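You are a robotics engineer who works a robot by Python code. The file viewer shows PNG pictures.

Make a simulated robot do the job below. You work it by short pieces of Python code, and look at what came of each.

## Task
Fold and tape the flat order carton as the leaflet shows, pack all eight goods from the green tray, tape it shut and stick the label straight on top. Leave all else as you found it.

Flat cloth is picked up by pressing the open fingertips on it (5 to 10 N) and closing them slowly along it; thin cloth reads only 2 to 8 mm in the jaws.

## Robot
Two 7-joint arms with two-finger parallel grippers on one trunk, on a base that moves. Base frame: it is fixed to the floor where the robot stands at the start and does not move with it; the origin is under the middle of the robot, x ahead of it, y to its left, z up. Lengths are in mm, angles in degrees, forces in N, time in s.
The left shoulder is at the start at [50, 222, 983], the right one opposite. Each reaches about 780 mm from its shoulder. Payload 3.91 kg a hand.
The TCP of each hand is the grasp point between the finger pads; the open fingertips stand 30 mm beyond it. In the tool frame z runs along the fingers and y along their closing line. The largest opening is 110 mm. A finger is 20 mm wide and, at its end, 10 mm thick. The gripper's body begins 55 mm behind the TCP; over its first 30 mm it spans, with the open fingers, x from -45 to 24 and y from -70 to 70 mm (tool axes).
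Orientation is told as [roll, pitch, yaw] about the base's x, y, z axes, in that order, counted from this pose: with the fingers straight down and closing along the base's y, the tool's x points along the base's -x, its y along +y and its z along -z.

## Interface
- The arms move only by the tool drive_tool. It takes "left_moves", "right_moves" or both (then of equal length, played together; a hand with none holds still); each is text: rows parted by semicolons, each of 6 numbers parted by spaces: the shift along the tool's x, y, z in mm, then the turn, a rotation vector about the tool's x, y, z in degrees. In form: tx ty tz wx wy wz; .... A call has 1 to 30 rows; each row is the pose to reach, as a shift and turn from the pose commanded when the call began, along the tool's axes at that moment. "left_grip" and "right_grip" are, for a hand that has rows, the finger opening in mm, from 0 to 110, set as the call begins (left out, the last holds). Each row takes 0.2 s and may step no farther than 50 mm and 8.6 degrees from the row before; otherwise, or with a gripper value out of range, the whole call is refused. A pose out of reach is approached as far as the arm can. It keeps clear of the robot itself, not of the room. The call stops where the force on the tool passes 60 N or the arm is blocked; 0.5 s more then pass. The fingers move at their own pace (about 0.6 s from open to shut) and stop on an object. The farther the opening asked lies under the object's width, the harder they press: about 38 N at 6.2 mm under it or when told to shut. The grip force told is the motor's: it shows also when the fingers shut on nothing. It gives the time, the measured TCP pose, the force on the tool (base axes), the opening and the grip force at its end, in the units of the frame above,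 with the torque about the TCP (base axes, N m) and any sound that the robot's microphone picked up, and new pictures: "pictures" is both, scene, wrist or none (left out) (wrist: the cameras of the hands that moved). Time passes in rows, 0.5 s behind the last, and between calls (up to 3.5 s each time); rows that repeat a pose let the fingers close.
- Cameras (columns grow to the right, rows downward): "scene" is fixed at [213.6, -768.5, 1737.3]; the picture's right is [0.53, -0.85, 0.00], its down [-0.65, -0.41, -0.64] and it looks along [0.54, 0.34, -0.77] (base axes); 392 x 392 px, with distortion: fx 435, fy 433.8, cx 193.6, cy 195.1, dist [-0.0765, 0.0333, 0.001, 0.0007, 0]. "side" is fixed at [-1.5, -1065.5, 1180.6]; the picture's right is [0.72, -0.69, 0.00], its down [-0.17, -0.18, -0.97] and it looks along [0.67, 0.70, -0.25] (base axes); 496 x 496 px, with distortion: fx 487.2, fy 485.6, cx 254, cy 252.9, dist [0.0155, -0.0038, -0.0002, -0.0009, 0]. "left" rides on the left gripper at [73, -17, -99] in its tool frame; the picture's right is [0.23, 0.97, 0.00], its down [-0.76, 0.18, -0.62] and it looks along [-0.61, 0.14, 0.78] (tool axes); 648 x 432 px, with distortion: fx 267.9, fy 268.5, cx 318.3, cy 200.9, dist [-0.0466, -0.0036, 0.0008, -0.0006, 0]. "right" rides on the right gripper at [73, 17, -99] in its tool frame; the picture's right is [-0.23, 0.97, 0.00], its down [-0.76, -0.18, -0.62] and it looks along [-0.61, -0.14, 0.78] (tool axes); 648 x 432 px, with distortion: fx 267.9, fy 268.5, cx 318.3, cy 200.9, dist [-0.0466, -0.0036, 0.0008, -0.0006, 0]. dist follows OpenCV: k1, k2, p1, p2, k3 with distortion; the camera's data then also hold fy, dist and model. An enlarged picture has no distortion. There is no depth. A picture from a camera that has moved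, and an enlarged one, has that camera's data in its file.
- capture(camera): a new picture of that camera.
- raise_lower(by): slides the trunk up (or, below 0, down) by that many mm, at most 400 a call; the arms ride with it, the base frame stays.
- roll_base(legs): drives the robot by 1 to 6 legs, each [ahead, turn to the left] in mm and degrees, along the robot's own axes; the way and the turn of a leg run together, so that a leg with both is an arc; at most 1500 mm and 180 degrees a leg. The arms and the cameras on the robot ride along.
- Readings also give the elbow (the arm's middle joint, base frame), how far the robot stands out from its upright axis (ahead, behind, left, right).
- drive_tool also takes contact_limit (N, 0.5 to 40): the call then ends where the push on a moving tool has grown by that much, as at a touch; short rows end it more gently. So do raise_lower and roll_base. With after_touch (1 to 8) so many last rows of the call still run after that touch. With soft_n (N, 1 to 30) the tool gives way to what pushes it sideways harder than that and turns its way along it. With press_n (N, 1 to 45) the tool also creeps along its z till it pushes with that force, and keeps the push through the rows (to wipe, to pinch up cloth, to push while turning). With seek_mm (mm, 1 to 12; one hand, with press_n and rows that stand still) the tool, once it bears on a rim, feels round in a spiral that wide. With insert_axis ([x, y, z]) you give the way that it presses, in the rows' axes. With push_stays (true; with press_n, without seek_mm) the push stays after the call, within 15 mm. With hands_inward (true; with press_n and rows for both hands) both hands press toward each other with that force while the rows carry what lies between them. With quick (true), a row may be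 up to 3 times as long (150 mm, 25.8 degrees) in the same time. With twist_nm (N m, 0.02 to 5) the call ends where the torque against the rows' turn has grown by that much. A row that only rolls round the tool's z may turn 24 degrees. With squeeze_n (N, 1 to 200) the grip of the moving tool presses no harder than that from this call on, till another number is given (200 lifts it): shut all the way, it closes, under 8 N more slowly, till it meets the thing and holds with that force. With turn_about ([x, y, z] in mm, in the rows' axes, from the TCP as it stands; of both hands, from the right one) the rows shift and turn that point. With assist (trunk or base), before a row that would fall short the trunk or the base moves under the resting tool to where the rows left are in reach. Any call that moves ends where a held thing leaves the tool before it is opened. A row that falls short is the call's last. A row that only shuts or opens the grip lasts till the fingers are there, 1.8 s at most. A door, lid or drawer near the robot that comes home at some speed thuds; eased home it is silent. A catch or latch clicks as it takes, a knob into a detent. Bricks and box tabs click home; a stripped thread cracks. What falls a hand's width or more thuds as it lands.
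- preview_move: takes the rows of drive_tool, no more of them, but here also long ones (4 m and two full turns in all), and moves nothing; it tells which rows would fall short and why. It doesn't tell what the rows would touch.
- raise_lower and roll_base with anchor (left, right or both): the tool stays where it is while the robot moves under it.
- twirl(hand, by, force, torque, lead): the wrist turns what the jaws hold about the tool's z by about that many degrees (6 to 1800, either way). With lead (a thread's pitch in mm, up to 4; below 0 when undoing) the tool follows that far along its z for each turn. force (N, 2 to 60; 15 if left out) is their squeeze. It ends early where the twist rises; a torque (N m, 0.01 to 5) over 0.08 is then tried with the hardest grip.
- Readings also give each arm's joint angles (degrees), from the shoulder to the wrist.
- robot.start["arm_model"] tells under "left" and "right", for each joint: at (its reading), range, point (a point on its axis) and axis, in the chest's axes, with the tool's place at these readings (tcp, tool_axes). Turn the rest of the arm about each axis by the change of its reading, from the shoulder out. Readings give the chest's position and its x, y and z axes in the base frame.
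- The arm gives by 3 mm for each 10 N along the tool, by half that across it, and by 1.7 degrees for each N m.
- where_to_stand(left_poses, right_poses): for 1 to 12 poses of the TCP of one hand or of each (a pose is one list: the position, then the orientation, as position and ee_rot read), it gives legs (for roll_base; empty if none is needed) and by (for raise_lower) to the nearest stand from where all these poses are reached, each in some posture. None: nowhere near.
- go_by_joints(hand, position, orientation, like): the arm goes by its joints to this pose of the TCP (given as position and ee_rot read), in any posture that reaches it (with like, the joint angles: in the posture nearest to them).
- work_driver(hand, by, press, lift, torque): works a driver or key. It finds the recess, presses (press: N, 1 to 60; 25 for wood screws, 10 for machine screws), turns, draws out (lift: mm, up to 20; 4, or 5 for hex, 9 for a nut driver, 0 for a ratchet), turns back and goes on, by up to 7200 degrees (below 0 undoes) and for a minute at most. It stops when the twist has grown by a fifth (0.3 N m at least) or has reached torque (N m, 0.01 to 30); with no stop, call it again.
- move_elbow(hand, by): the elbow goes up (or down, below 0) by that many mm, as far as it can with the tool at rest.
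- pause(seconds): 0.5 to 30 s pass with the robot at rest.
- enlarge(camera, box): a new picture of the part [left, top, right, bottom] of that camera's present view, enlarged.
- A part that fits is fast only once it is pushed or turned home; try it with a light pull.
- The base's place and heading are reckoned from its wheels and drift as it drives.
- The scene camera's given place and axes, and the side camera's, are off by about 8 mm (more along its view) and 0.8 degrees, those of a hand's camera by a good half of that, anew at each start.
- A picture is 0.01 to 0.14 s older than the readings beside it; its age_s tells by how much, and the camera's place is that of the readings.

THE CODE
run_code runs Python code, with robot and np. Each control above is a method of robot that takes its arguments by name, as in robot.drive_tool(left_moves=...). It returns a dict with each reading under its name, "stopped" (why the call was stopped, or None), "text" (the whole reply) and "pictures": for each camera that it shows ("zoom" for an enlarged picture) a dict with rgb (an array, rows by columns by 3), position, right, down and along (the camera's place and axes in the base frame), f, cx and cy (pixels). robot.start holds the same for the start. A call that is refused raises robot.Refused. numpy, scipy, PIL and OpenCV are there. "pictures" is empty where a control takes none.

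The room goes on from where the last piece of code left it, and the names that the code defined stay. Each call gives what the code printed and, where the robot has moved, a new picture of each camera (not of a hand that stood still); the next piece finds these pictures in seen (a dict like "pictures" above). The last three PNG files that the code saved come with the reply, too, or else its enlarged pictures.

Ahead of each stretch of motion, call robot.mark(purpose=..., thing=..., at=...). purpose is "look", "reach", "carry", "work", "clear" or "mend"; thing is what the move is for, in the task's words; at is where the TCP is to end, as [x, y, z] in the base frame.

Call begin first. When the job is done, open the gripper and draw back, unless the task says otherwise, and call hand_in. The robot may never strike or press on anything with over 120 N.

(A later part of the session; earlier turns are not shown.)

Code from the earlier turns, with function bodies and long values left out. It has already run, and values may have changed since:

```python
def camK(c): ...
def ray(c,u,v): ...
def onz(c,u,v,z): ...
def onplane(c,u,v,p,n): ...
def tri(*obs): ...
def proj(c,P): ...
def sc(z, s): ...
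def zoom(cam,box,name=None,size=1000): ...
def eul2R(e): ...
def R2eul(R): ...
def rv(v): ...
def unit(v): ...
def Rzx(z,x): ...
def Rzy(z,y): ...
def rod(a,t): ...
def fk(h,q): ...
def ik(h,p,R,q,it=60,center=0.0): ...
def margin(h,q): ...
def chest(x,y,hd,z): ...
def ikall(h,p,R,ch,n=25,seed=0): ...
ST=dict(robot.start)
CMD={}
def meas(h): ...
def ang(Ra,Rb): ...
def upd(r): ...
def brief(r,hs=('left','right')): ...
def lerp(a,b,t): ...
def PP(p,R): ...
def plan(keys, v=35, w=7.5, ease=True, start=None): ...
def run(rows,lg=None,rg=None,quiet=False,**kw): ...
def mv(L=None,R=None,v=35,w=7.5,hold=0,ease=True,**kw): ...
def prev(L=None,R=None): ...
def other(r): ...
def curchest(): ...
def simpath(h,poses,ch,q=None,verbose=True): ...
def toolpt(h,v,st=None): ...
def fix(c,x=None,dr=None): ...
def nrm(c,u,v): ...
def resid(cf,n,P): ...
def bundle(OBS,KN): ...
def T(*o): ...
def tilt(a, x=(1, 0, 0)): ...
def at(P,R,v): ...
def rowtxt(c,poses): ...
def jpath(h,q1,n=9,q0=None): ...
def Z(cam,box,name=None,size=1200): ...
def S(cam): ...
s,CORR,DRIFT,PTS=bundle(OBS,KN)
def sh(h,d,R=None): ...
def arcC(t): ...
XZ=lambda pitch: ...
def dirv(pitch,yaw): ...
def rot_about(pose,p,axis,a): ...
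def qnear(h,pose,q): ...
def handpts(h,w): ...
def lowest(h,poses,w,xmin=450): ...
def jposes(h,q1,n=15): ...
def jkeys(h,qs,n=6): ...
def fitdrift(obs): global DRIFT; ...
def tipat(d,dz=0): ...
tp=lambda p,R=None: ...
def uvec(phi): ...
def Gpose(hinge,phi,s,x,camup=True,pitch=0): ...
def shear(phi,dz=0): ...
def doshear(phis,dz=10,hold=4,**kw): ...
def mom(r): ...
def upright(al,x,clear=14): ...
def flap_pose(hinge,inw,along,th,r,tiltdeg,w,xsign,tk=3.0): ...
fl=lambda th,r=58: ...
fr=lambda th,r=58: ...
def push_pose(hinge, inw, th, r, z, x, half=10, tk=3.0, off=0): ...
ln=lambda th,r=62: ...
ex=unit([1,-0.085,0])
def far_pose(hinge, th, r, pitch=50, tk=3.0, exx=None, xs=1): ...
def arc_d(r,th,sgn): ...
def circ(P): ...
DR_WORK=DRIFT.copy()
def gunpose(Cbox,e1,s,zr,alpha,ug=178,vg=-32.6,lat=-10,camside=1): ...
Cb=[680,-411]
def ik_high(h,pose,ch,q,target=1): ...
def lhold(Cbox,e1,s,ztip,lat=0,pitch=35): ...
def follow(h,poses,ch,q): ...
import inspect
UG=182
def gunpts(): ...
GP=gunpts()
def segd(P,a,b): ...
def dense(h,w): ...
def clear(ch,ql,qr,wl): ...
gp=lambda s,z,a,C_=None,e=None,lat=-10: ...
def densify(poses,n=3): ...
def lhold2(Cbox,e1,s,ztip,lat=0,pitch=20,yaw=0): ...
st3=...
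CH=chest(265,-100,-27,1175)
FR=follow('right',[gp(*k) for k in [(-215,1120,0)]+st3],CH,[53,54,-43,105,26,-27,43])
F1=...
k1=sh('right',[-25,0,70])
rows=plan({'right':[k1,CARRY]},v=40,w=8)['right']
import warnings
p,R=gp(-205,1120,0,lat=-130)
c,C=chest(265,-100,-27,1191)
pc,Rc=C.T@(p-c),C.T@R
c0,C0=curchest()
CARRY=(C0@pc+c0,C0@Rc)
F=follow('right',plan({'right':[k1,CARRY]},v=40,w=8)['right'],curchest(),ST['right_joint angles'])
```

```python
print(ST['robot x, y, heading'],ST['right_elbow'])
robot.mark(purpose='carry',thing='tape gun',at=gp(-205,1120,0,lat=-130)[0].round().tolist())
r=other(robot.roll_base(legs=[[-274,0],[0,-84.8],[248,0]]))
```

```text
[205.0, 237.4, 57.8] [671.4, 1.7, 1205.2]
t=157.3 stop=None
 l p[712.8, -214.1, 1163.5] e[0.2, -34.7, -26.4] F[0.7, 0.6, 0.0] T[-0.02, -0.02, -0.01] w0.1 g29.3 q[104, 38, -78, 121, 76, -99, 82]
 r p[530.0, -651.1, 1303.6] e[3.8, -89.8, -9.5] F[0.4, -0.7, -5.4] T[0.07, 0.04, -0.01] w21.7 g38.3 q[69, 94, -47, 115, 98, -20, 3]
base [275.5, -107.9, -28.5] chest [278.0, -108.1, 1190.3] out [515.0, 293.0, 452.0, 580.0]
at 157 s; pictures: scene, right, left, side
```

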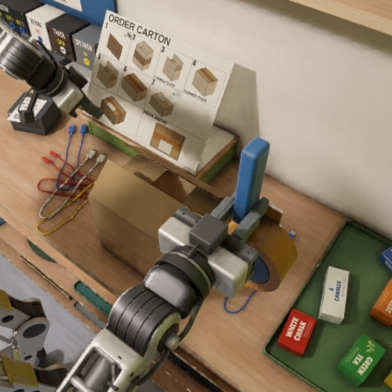

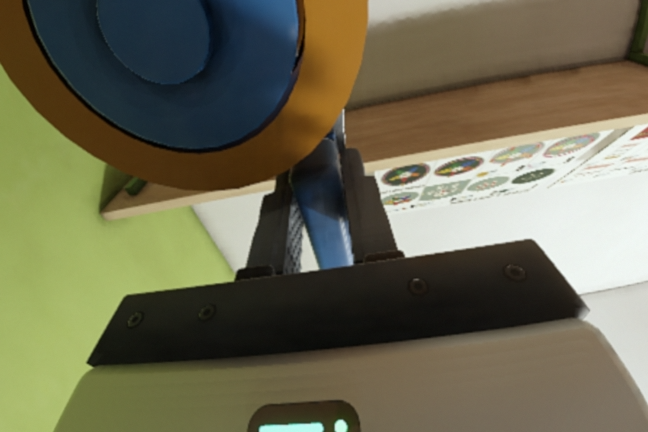

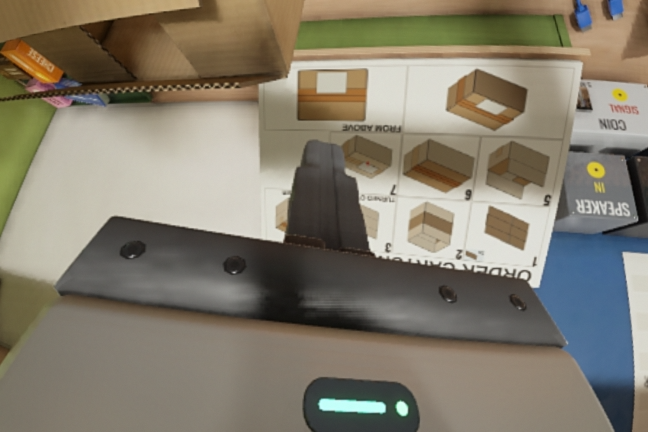

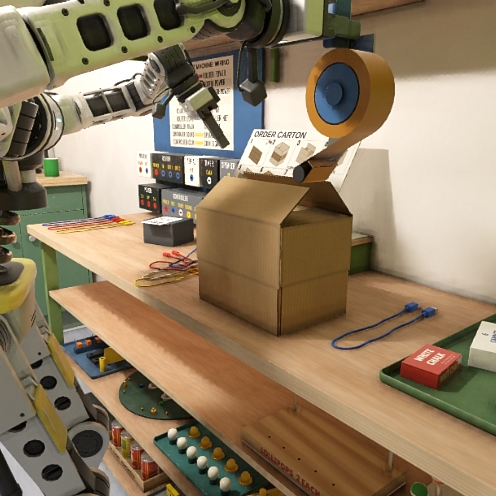

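```python
A1=Z('side',[180,30,400,250],'a.png',1320)
A2=Z('scene',[20,50,140,170],'b.png',1200)
A3=Z('scene',[190,130,310,300],'c.png',1200)
def gunpt(u,v,l=10,st=None):
    p,R=meas('right') if st is None else st
    R0=gunpose([0,0],[1,0,0],0,0,0,ug=UG,vg=-32.4); return p+R@(R0[1].T@(np.array([l-10,v,u])-R0[0]))
DRIFT=np.array(DR_WORK,float)
tl=toolpt('left',[0,0,30])
for c in(A1,A2,A3):
    print(c['rgb'].shape,'tip',proj(fix(c),tl),'roller',proj(fix(c),gunpt(0,0,-14)),'hub',proj(fix(c),gunpt(104.8,-59.5,-18)),'handle end',proj(fix(c),gunpt(295,-32.4,10)))
print(PTS)
```

```text
(1320, 1320, 3) tip [[279.2 691.8]] roller [[722.2 843.1]] hub [[923.5 359.4]] handle end [[ 965.  -599.2]]
(1200, 1200, 3) tip [[810.8 642.5]] roller [[1871.5 2242.5]] hub [[2229.6 2119.3]] handle end [[2349.   931.6]]
(1200, 1200, 3) tip [[-451.7 -116.8]] roller [[ 310.9 1033.6]] hub [[568.4 945. ]] handle end [[654.2  91.1]]
{'nr': array([ 532.6, -715.5,  833.7]), 'cn': array([ 621.7, -718.8,  833.6]), 'cf': array([ 733.4, -718.7,  833.8]), 'fr': array([ 824.4, -714.2,  832. ]), 'sl_long': array([ 531.5, -461.8,  832.5]), 'sl_short': array([ 535.5, -455.4,  832. ]), 'nl': array([ 534.4, -283.3,  825.5]), 'an': array([ 623.9, -279. ,  824.9]), 'af': array([ 728.8, -278.1,  824.6]), 'sin_n': array([ 622.2, -457.8,  832.1]), 'sin_f': array([ 731.8, -457.9,  832.1]), 'sfar': array([ 818.3, -457.3,  832.5]), 'chalk_nl': array([ 602.8, -751.9,  845.6]), 'chalk_fl': array([ 690.1, -747.8,  845.8]), 'chalk_nr': array([ 605.5, -807.3,  845.9]), 'chalk_fr': array([ 691.9, -802.9,  846.6]), 'cand_nr': array([ 722.1, -853. ,  853.5]), 'cand_nl': array([ 709.5, -806. ,  854.3]), 'cand_fr': array([ 843.1, -823. ,  853.2]), 'cand_fl': array([ 832.1, -777.1,  852.8]), 'tea_fl': array([ 708.5, -900.7,  862.4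]), 'tea_fr': array([ 695.9, -953.5,  862.2]), 'tea_nr': array([ 609.4, -932.3,  862.5]), 'tea_nl': array([ 620.7, -878. ,  863.5]), 'bis_nr': array([  636.1, -1027.8,   863.6]), 'bis_nl': array([ 647.2, -971.5,  866.2]), 'bis_fl': array([  765. , -1003. ,   862.8]), 'bis_fr': array([  752.5, -1056.1,   862.9]), 'che_nr': array([ 773.3, -950. ,  857.9]), 'che_nl': array([ 781.9, -902.8,  855.4]), 'che_fl': array([ 881.3, -916.8,  855.2]), 'che_fr': array([ 872.2, -966.6,  857.6]), 'lab_nl': array([768.7, 224.5, 892.8]), 'lab_nr': array([792.1, 154. , 891.1]), 'lab_fr': array([899.8, 186.7, 893. ]), 'lab_fl': array([879.8, 262.1, 890.7]), 'stand': array([ 875.5, -379.8,  819. ])}
at 157 s; pictures: a.png, b.png, c.png
```

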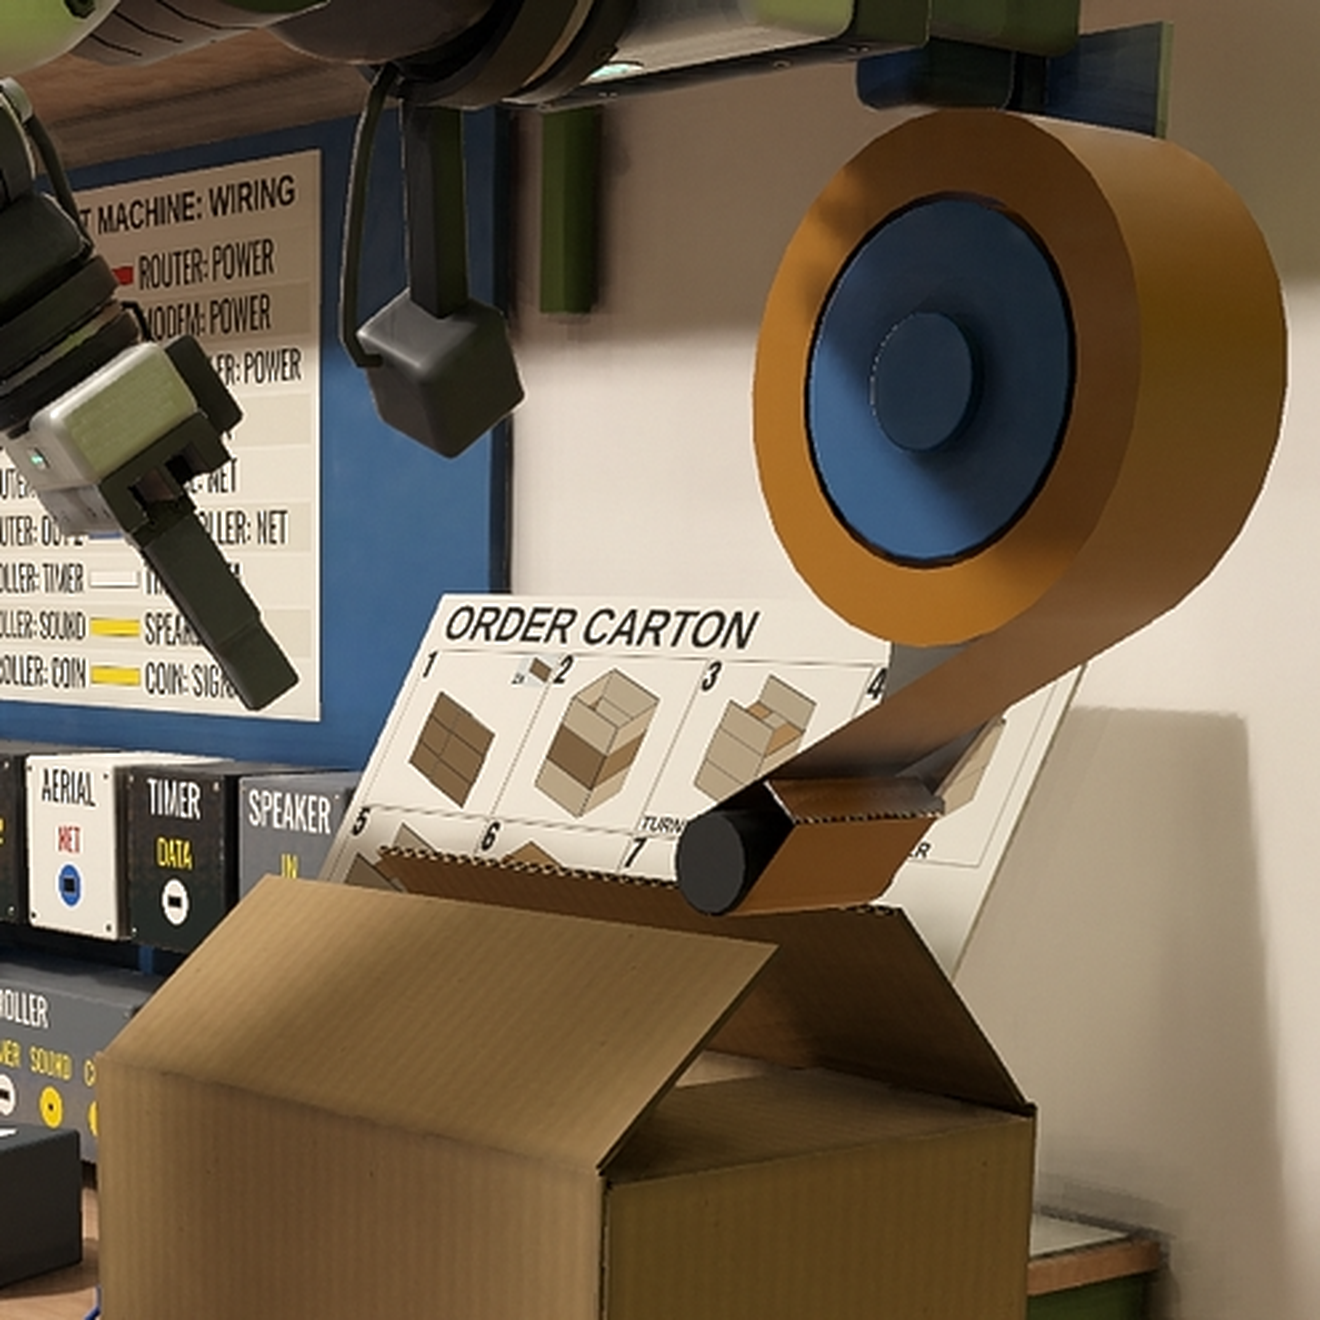

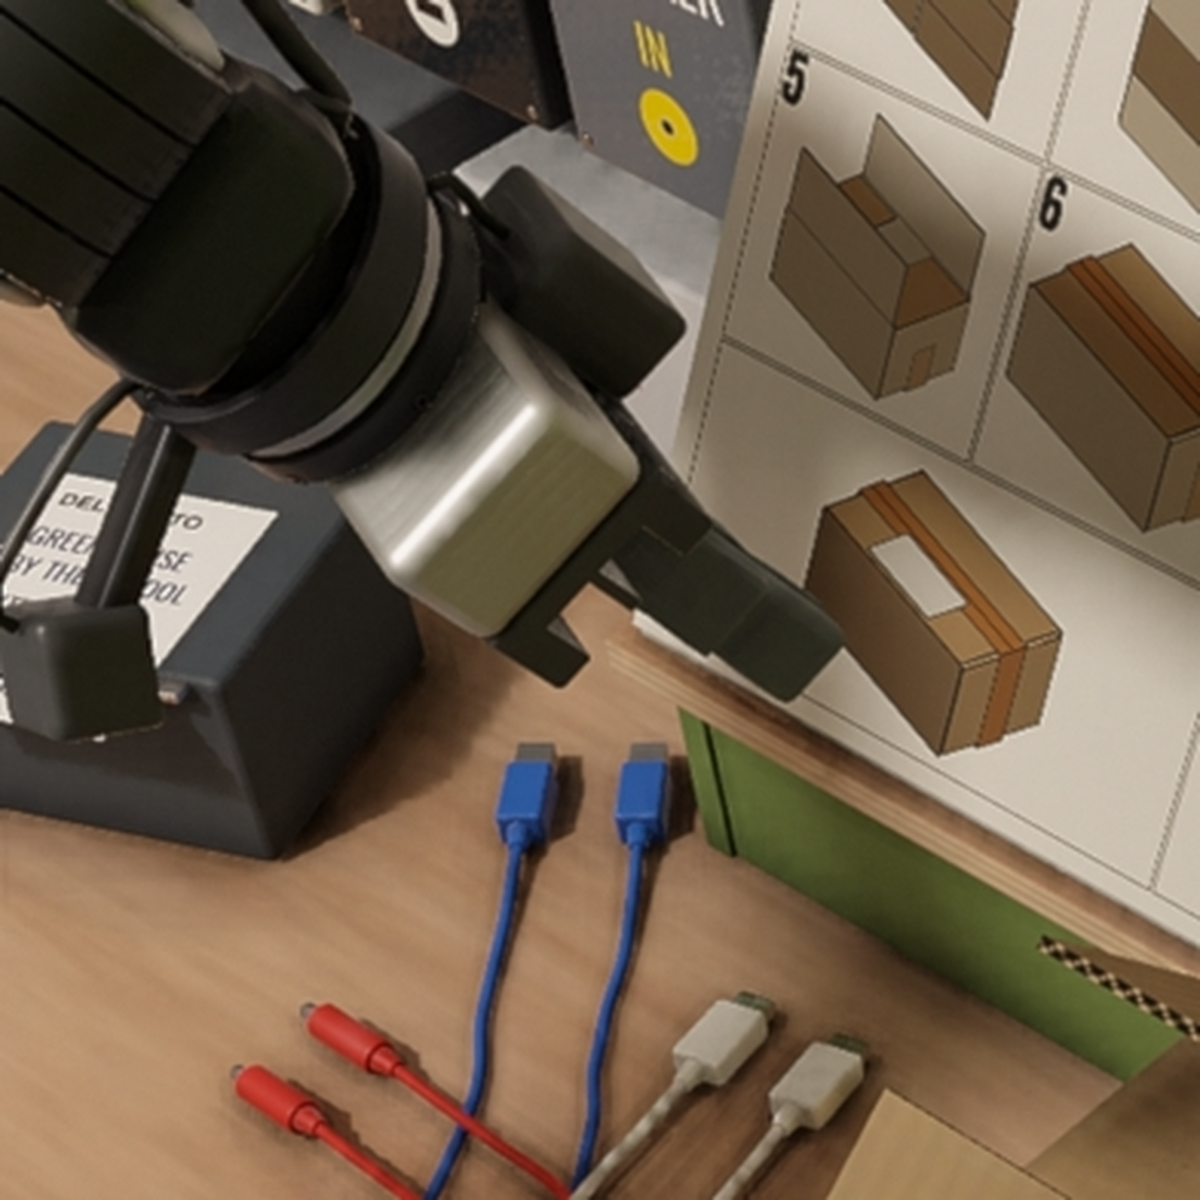

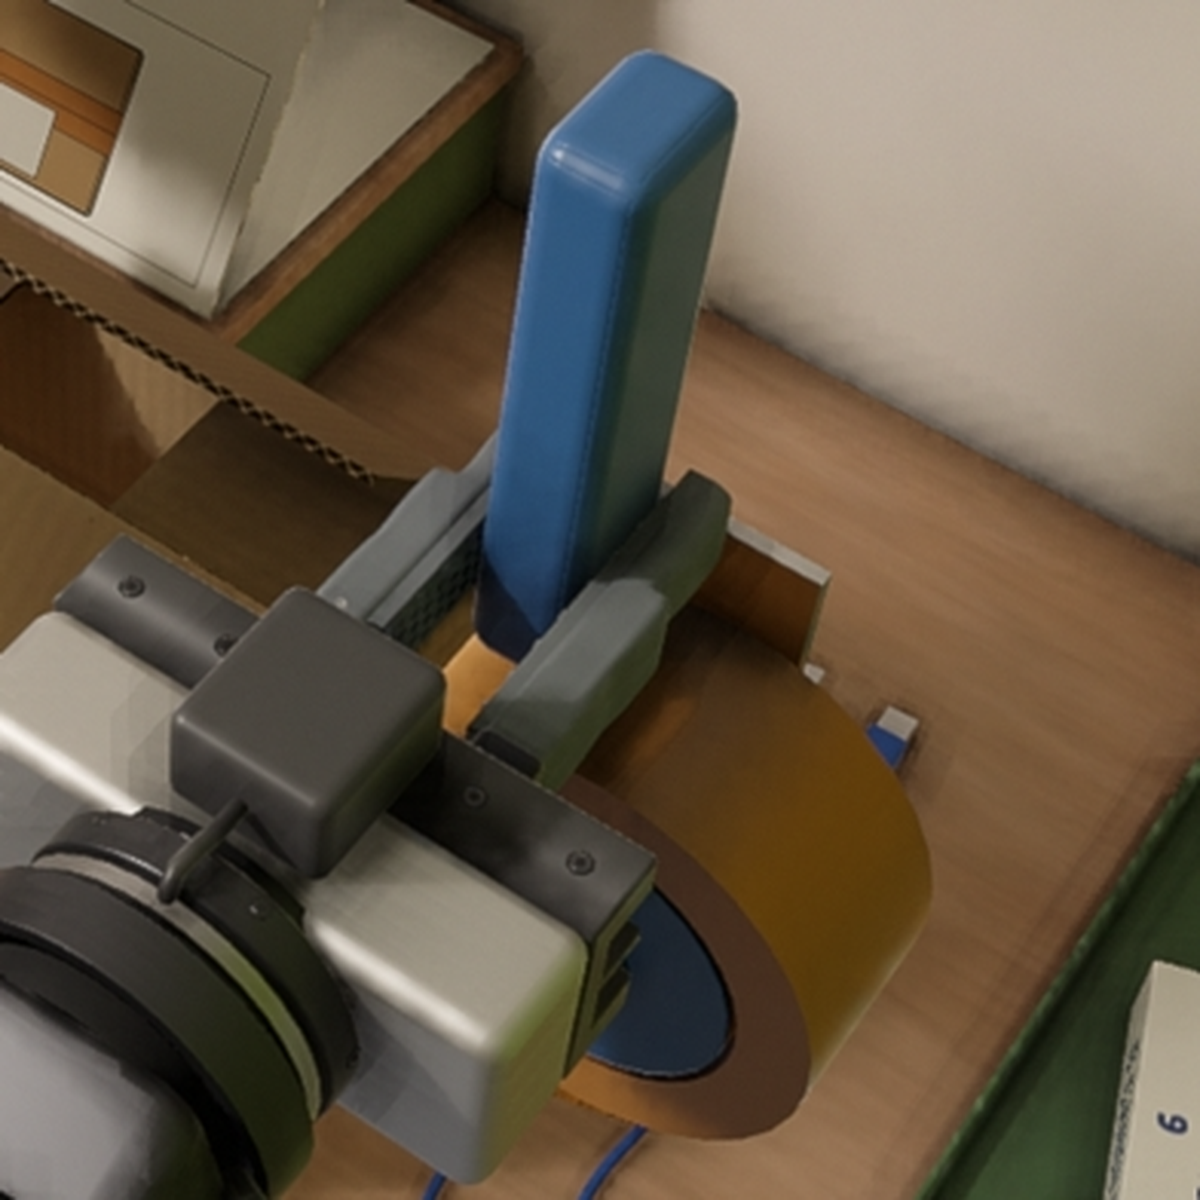

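```python
for v in ([10,10,30],[-10,10,30],[10,-10,30],[-10,-10,30]): print(v,proj(fix(A1),toolpt('left',v)),proj(fix(A2),toolpt('left',v)))
for v in ([-10,10.85,30],[-10,20.85,30],[-10,-10.85,30],[-10,-20.85,30]): print(v,proj(fix(A3),toolpt('right',v)))
A4=Z('side',[180,160,370,350],'a.png',1330)
A5=Z('left',[0,0,330,130],'b.png',1320)
A6=Z('scene',[70,130,250,310],'c.png',1260)
```

```text
[10, 10, 30] [[251.4 706.2]] [[761.8 649.9]]
[-10, 10, 30] [[293.3 675.1]] [[822.7 585. ]]
[10, -10, 30] [[264.9 708.7]] [[798.8 700.4]]
[-10, -10, 30] [[307.4 677.2]] [[860.5 635. ]]
[-10, 10.85, 30] [[589.3 416.3]]
[-10, 20.85, 30] [[544.5 391.4]]
[-10, -10.85, 30] [[688.6 471.6]]
[-10, -20.85, 30] [[735.4 497.6]]
at 157 s; pictures: a.png, b.png, c.png
```

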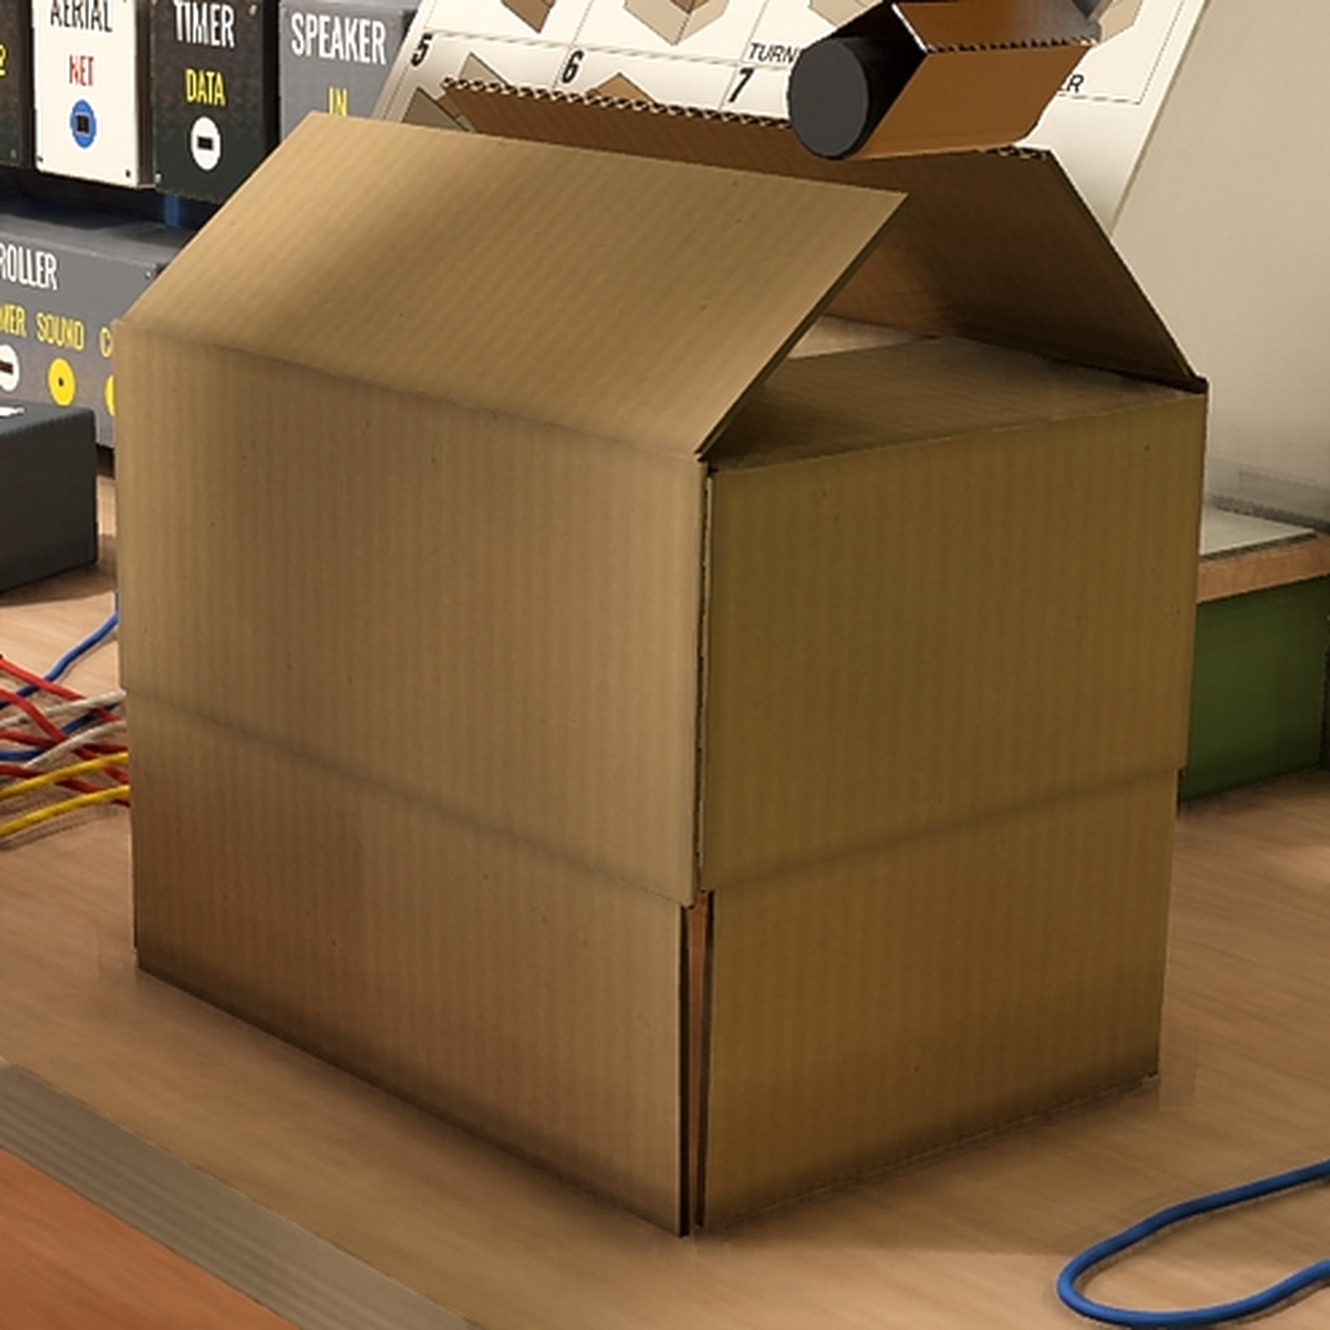

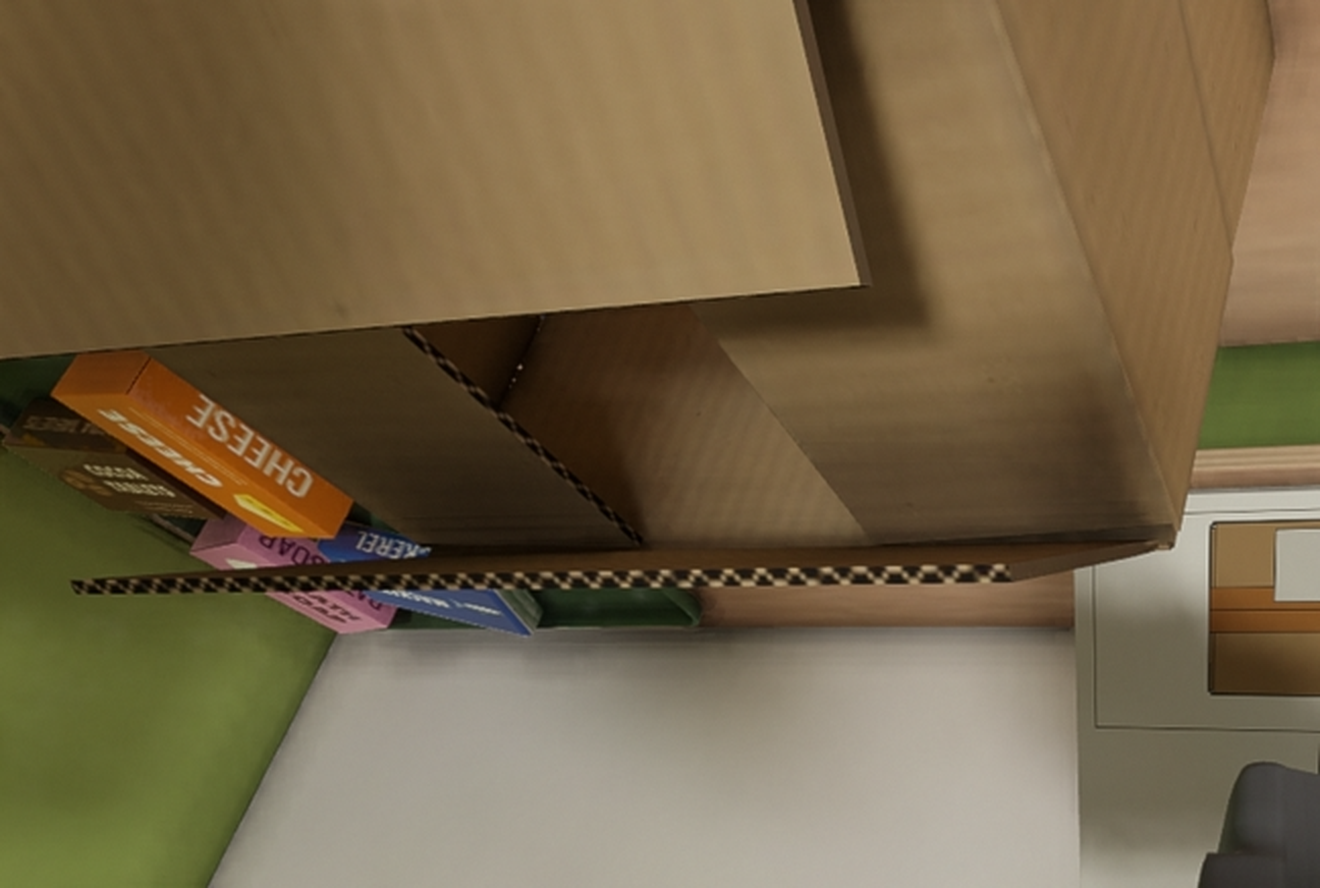

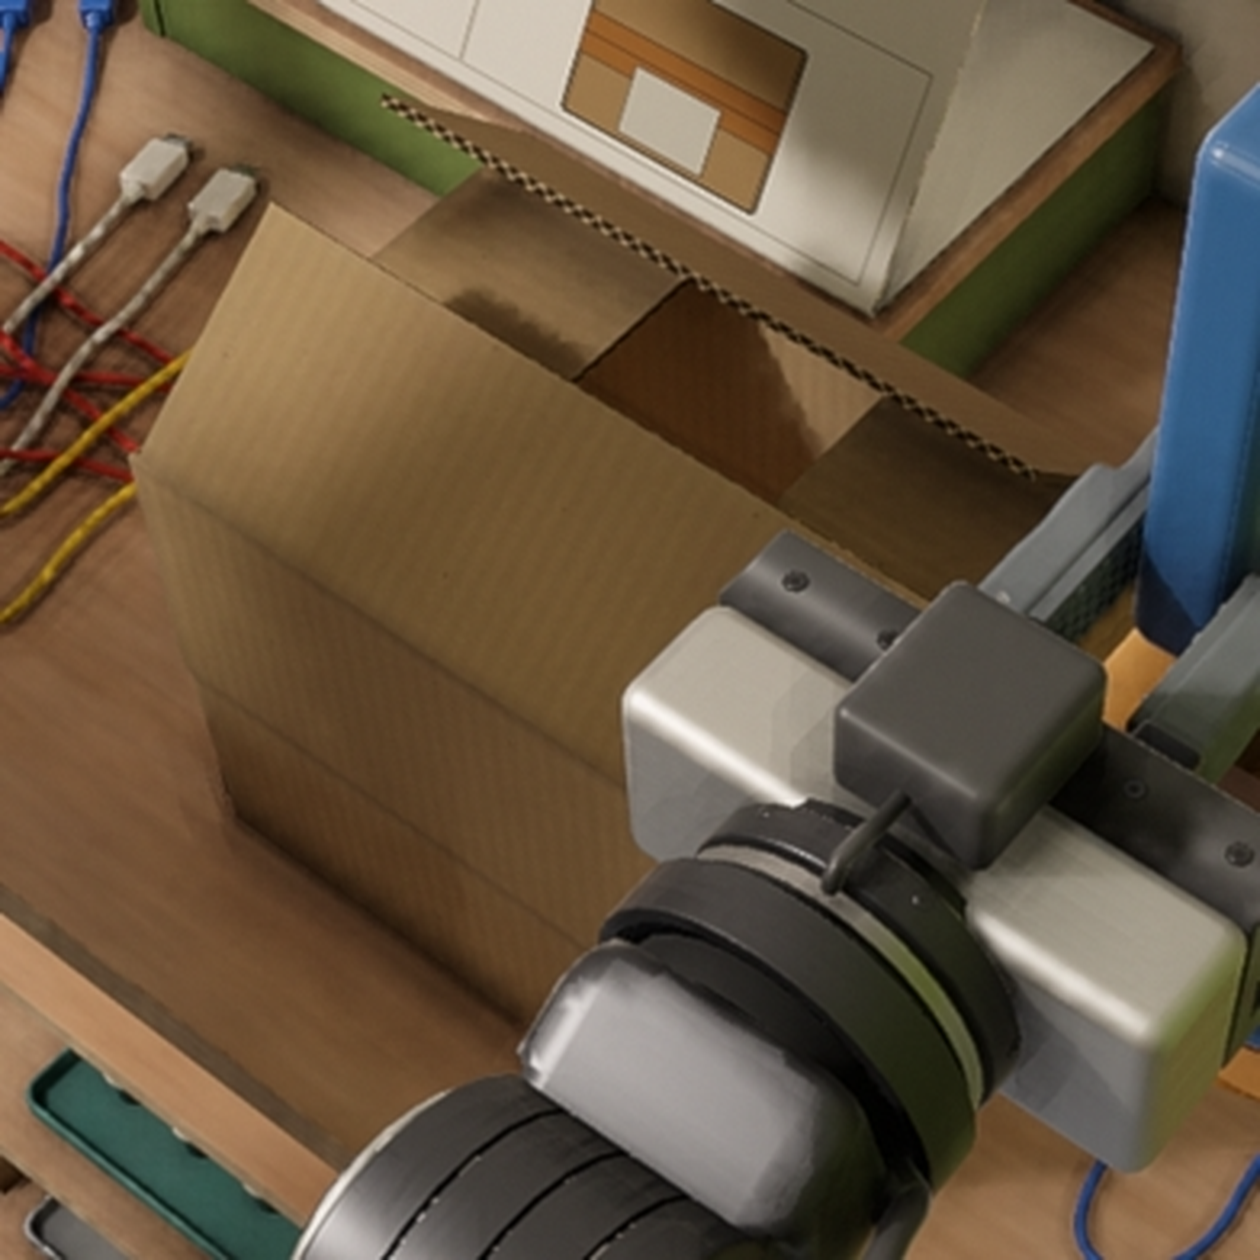

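```python
DRIFT=fitdrift([(A1,252,711,toolpt('left',[10,10,30])),(A1,301,682,toolpt('left',[-10,-10,30])+[-1,1,0]),(A2,795,703,toolpt('left',[10,-10,30])),(A3,692,471,toolpt('right',[-10,-10.85,30])),(A3,733,497,toolpt('right',[-10,-20.85,30]))])
def bx(P): 
    e2=np.cross([0,0,1],ex); d=np.array(P)-[Cb[0],Cb[1],0]; return np.array([d@np.array(ex),d@e2,d[2]]).round(1)
print(Cb,ex)
for nm,o in (('near flap L',[(A4,313,113),(A6,272,202),(A5,858,286)]),('far flap L',[(A4,445,83),(A6,384,100),(A5,1010,573)]),('far flap R',[(A4,1048,154),(A6,1036,474),(A5,75,587)])):
    P=T(*o); P=P[0] if isinstance(P,tuple) else P; print(nm,bx(P))
print('near-right hinge',bx(onz(fix(A4),700,457,1022.3)),'far-right',bx(onz(fix(A4),1207,381,1021.3)),'foot nr',bx(onz(fix(A4),681,1237,820)),'foot nl',bx(onz(fix(A4),140,970,820)),bx(onz(fix(A6),240,818,820)))
p,R=meas('right'); R0=gunpose([0,0],[1,0,0],0,0,0,ug=UG,vg=-32.4)
def ingun(P): w=R0[1]@(R.T@(P-p))+R0[0]; return np.array([w[2],w[1],w[0]+10]).round(1)
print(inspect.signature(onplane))
for nm,c,u,v,l in(('roller',A1,712,860,-16),('roller',A1,712,860,-14),('hub',A1,922,381,-18),('roll face c',A1,946,379,-14),('blade near',A1,793,822,-15),('blade far',A1,943,811,35),('handle top',A3,640,118,10)):
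    print(nm,ingun(onplane(fix(c),u,v,p+R[:,2]*l,R[:,2])))
```

```text
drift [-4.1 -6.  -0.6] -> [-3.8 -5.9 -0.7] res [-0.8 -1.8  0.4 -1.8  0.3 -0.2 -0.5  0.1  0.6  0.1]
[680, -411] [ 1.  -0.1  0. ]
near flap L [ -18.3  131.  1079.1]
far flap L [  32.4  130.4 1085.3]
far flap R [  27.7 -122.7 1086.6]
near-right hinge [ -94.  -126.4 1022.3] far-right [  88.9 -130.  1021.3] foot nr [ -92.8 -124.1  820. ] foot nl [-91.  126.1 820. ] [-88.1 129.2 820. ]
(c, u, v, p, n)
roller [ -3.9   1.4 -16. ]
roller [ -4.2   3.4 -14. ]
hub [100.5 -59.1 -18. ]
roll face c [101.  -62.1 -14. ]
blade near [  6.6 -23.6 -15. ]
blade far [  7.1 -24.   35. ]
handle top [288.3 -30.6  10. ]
at 157 s; pictures: none, as the robot has not moved
```

```python
UG=186; VG=-33.5; GP=gunpts()
Cb=np.array([680.7,-408.5]); ex=np.array([np.cos(np.radians(-6)),np.sin(np.radians(-6)),0]); e2=np.cross([0,0,1],ex)
gp=lambda s,z,a,lat=-10:gunpose(Cb,ex,s,z,a,ug=UG,vg=VG,lat=lat)
def gunpt(u,v,l=10,st=None):
    p,R=meas('right') if st is None else st
    R0=gunpose([0,0],[1,0,0],0,0,0,ug=UG,vg=VG); return p+R@(R0[1].T@(np.array([l-10,v,u])-R0[0]))
CH=curchest()
L0=lhold2(Cb,ex,95,1100,0,18,15)
qL=qnear('left',L0,[57,35,-41,102,105,-59,145])
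Lk=jkeys('left',[qL],4); Lk[-1]=L0
for p,R in Lk:
    P=p+dense('left',80)@R.T; B=np.array([bx(x) for x in P]); m=(B[:,1]<140)&(abs(B[:,0])<100)
    print(p.round(),R[:,2].round(2),'lowest over box',B[m,2].min() if m.any() else None)
Rk=[gp(-200,1090,0,-90),gp(-195,1050,0,-45),gp(-185,1005,0,-15),gp(-170,972,0,-10)]
FR=follow('right',Rk+[gp(*k) for k in st3],CH,ST['right_joint angles'])
for f in FR: print(f[0].round(),round(f[1],1),round(f[2]),f[4].round())
F1=follow('left',[L0]*2+[lhold2(Cb,ex,95,1024.5,0,18,15),lhold2(Cb,ex,95,1024.5,68,18,30)],CH,qL)
for f in F1[1:]: print('L',f[0].round(),round(f[1],1),round(f[2]),f[4].round())
for k,f in zip(st3,FR[4:]): print(k,[round(v) for v in clear(CH,F1[2][0],f[0],76).values()],[round(v) for v in clear(CH,F1[3][0],f[0],0).values()])
prev(L=Lk,R=Rk)
```

```text
left [ 51.  39. -40. 106. 105. -57. 143.] 0.0 0.0 margin 29
[ 685. -249. 1133.] [ 0.2 -0.4 -0.9] lowest over box 1119.3
[ 667. -274. 1120.] [-0.1 -0.6 -0.8] lowest over box 1116.3
[ 670. -289. 1120.] [-0.3 -0.8 -0.6] lowest over box 1074.7
[ 700. -290. 1119.] [-0.3 -0.9 -0.3] lowest over box 1100.0
[ 65.  87. -47. 117.  71. -19.  26.] 0.0 27 [ 102. -603. 1191.]
[ 62.  78. -49. 114.  52. -18.  37.] 0.0 30 [ 143. -616. 1166.]
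[ 54.  71. -47. 111.  35. -17.  46.] 0.0 33 [ 171. -617. 1135.]
[ 44.  67. -41. 112.  23. -18.  52.] 0.0 32 [ 177. -611. 1108.]
[ 40.  64. -38. 116.  18. -22.  54.] 0.0 28 [ 184. -607. 1091.]
[ 57.  66. -45. 116.  33. -28.  48.] 0.0 28 [ 193. -618. 1129.]
[ 59.  57. -46. 126.  22. -44.  46.] 0.0 18 [ 237. -615. 1113.]
[ 64.  34. -56. 132.   7. -72.  46.] 0.0 12 [ 352. -573. 1089.]
[ 71.   9. -71. 126.  -6. -90.  37.] 0.0 18 [ 452. -486. 1101.]
[ 72.  -8. -83. 113. -15. -96.  22.] 0.0 15 [ 490. -406. 1102.]
[ 57.  -8. -86. 110. -29. -89.  19.] 0.0 15 [ 460. -390. 1030.]
[ 50.  -2. -73. 120. -28. -84.  26.] 0.0 21 [ 432. -413. 1003.]
[ 51. -11. -73. 113. -29. -87.  24.] 0.0 12 [ 453. -368. 1014.]
L [ 54.  41. -44. 106. 109. -54. 141.] 0.0 31 [ 689.  133. 1065.]
L [ 44.  41. -45. 103. 108. -50. 131.] 0.0 41 [ 668.  141. 1031.]
L [ 55.  26. -41.  68. 117. -80. 108.] 0.0 35 [ 690.   57. 1048.]
(-145, 965, 0) [211, 381, 606, 234, 382, 438] [223, 383, 547, 259, 410, 487]
(-145, 1030, 0) [212, 381, 597, 261, 390, 448] [223, 383, 543, 286, 418, 496]
(-100, 1036, 10) [163, 319, 541, 207, 323, 385] [175, 325, 491, 236, 353, 441]
(20, 1036, 14) [45, 192, 426, 112, 207, 284] [65, 213, 367, 156, 242, 322]
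(100, 1036, 30) [8, 78, 309, 30, 105, 197] [28, 126, 251, 93, 152, 192]
(135, 1036, 52) [5, -5, 197, 27, 20, 107] [27, 56, 150, 87, 80, 91]
(145, 972, 52) [1, -11, 161, 3, -17, 105] [21, 35, 99, 64, 43, 81]
(145, 972, 32) [5, 6, 243, 6, 30, 152] [24, 70, 182, 60, 92, 135]
(190, 990, 32) [3, -18, 220, 20, 11, 108] [23, 47, 148, 84, 72, 91]
every row is in reach
at 157 s; pictures: scene, side
```

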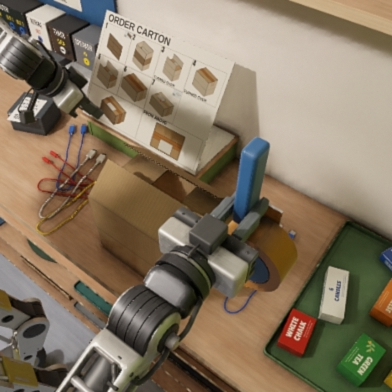

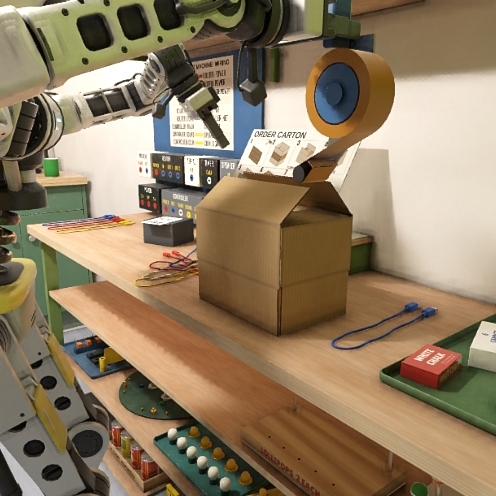

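```python
Lk2=[(CMD['left'][0]+(L0[0]-CMD['left'][0])*t+np.array([0,0,dz]),k[1]) for k,t,dz in zip(Lk,(0.2,0.45,0.75,1),(5,15,18,0))]
rows=plan({'left':Lk2,'right':Rk},v=38,w=8)
low=[]
for p,R in rows['left']:
    P=p+dense('left',80)@R.T; B=np.array([bx(x) for x in P]); m=(B[:,1]<140)&(abs(B[:,0])<100); low.append(B[m,2].min() if m.any() else None)
print(low)
F=follow('left',rows['left'],CH,ST['left_joint angles']); print([round(f[2]) for f in F],F[-1][0].round())
assert min(l for l in low if l)>1095
robot.mark(purpose='reach',thing='long bottom flaps of the carton',at=L0[0].round().tolist())
r=run(rows,lg=80)
```

```text
[np.float64(1145.8), np.float64(1139.2), np.float64(1143.6), np.float64(1144.6), np.float64(1148.1), np.float64(1151.5), np.float64(1153.8), np.float64(1154.4), np.float64(1153.6), np.float64(1150.6), np.float64(1147.4), np.float64(1143.8), np.float64(1107.1), np.float64(1101.2), np.float64(1100.2), np.float64(1099.7), np.float64(1099.8), np.float64(1100.0)]
[24, 26, 28, 30, 32, 33, 35, 36, 38, 39, 39, 40, 40, 40, 39, 39, 36, 34] [ 61.  46. -54. 106. 116. -47. 138.]
t=162.0 stop=None
 l p[699.5, -290.8, 1119.3] e[0.5, 72.1, 69.1] F[0.3, -1.2, 0.8] T[-0.02, -0.05, -0.01] w80.0 g0.0 q[65, 47, -60, 106, 120, -45, 136]
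 r p[648.3, -611.0, 1158.4] e[32.7, -89.8, -39.1] F[0.9, -0.4, -4.3] T[0.11, 0.01, -0.02] w21.7 g37.8 q[42, 66, -38, 113, 25, -19, 50]
  left joints allow a turn about the tool's z of: [310.0, -60.0] | right joints allow a turn about the tool's z of: [220.0, -320.0]
at 162 s; pictures: scene, right, left, side
```

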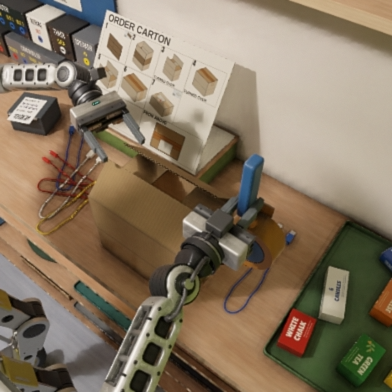

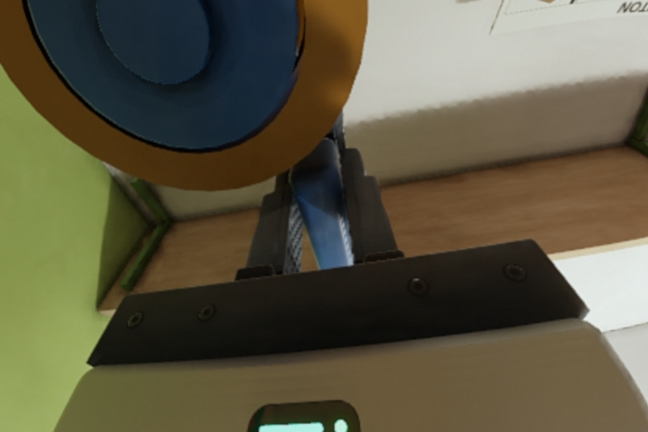

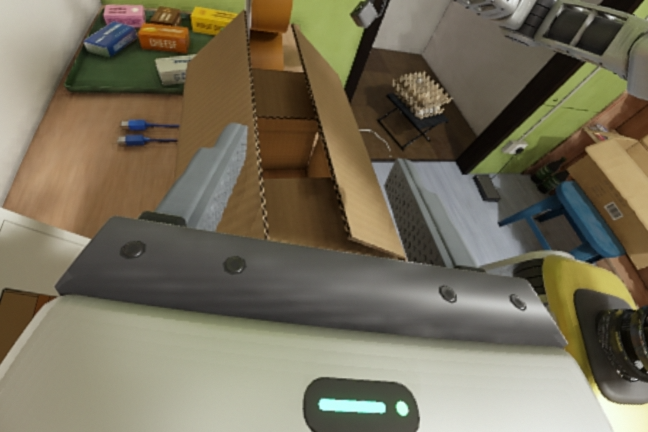

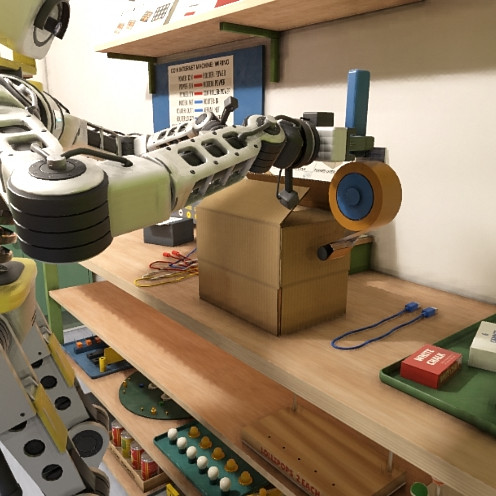

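```python
robot.mark(purpose='work',thing='long bottom flaps of the carton',at=lhold2(Cb,ex,95,1024.5,0,18,15)[0].round().tolist())
r=mv(L=[lhold2(Cb,ex,95,1075,2,18,15),lhold2(Cb,ex,95,1021,1,18,15)],v=[18,12],hold=1)
def ltip(): return [bx(toolpt('left',[-10,s*(ST['left_width']/2+5),30])) for s in(-1,1)]
print(ltip())
```

```text
t=163.7 stop=None
 l p[700.7, -289.9, 1047.0] e[-0.8, 72.9, 67.9] F[0.4, 1.1, 10.7] T[-0.24, 0.09, 0.01] w80.1 g0.6 q[54, 46, -60, 103, 120, -42, 124]
  left joints allow a turn about the tool's z of: [300.0, -80.0]
[array([  44.2,   83.3, 1028.8]), array([ -42.7,  107.1, 1028.4])]
at 164 s; pictures: scene, right, left, side
```

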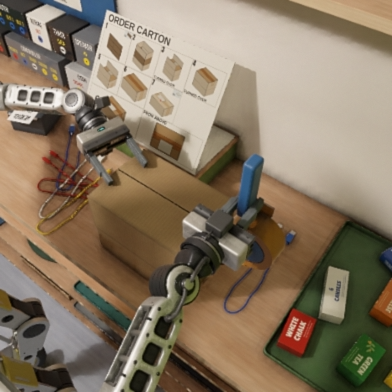

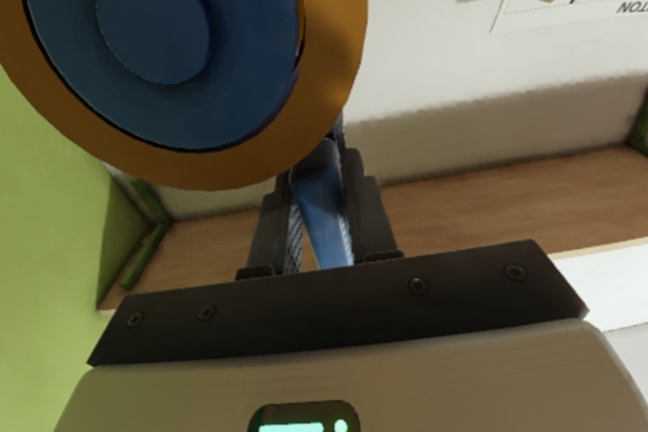

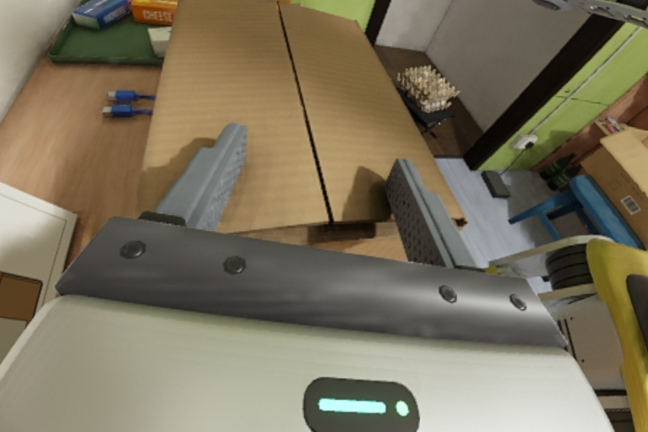

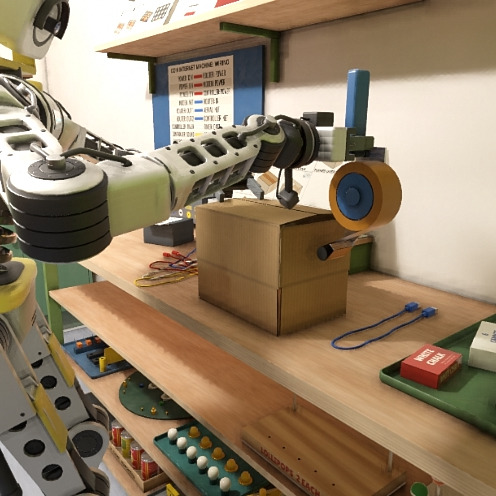

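```python
r=mv(L=[lhold2(Cb,ex,95,1012,0,18,15)],v=5,hold=2)
print(ltip(),r.get('left_mean force'))
B1=Z('left',[120,0,480,250],'a.png',1300)
B2=Z('side',[180,160,410,350],'b.png',1300)
B3=Z('scene',[70,130,310,310],'c.png',1300)
```

```text
t=164.6 stop=None
 l p[700.2, -290.6, 1041.0] e[-0.5, 73.5, 68.4] F[0.1, -0.4, 17.3] T[-0.37, 0.3, 0.02] w80.0 g0.0 q[53, 46, -59, 103, 120, -42, 122]
  left joints allow a turn about the tool's z of: [300.0, -80.0]
[array([  43.8,   82.5, 1023. ]), array([ -43.1,  106. , 1022.8])] [0.36, 0.11, 16.46]
at 165 s; pictures: scene, left, side, a.png, b.png, c.png
```

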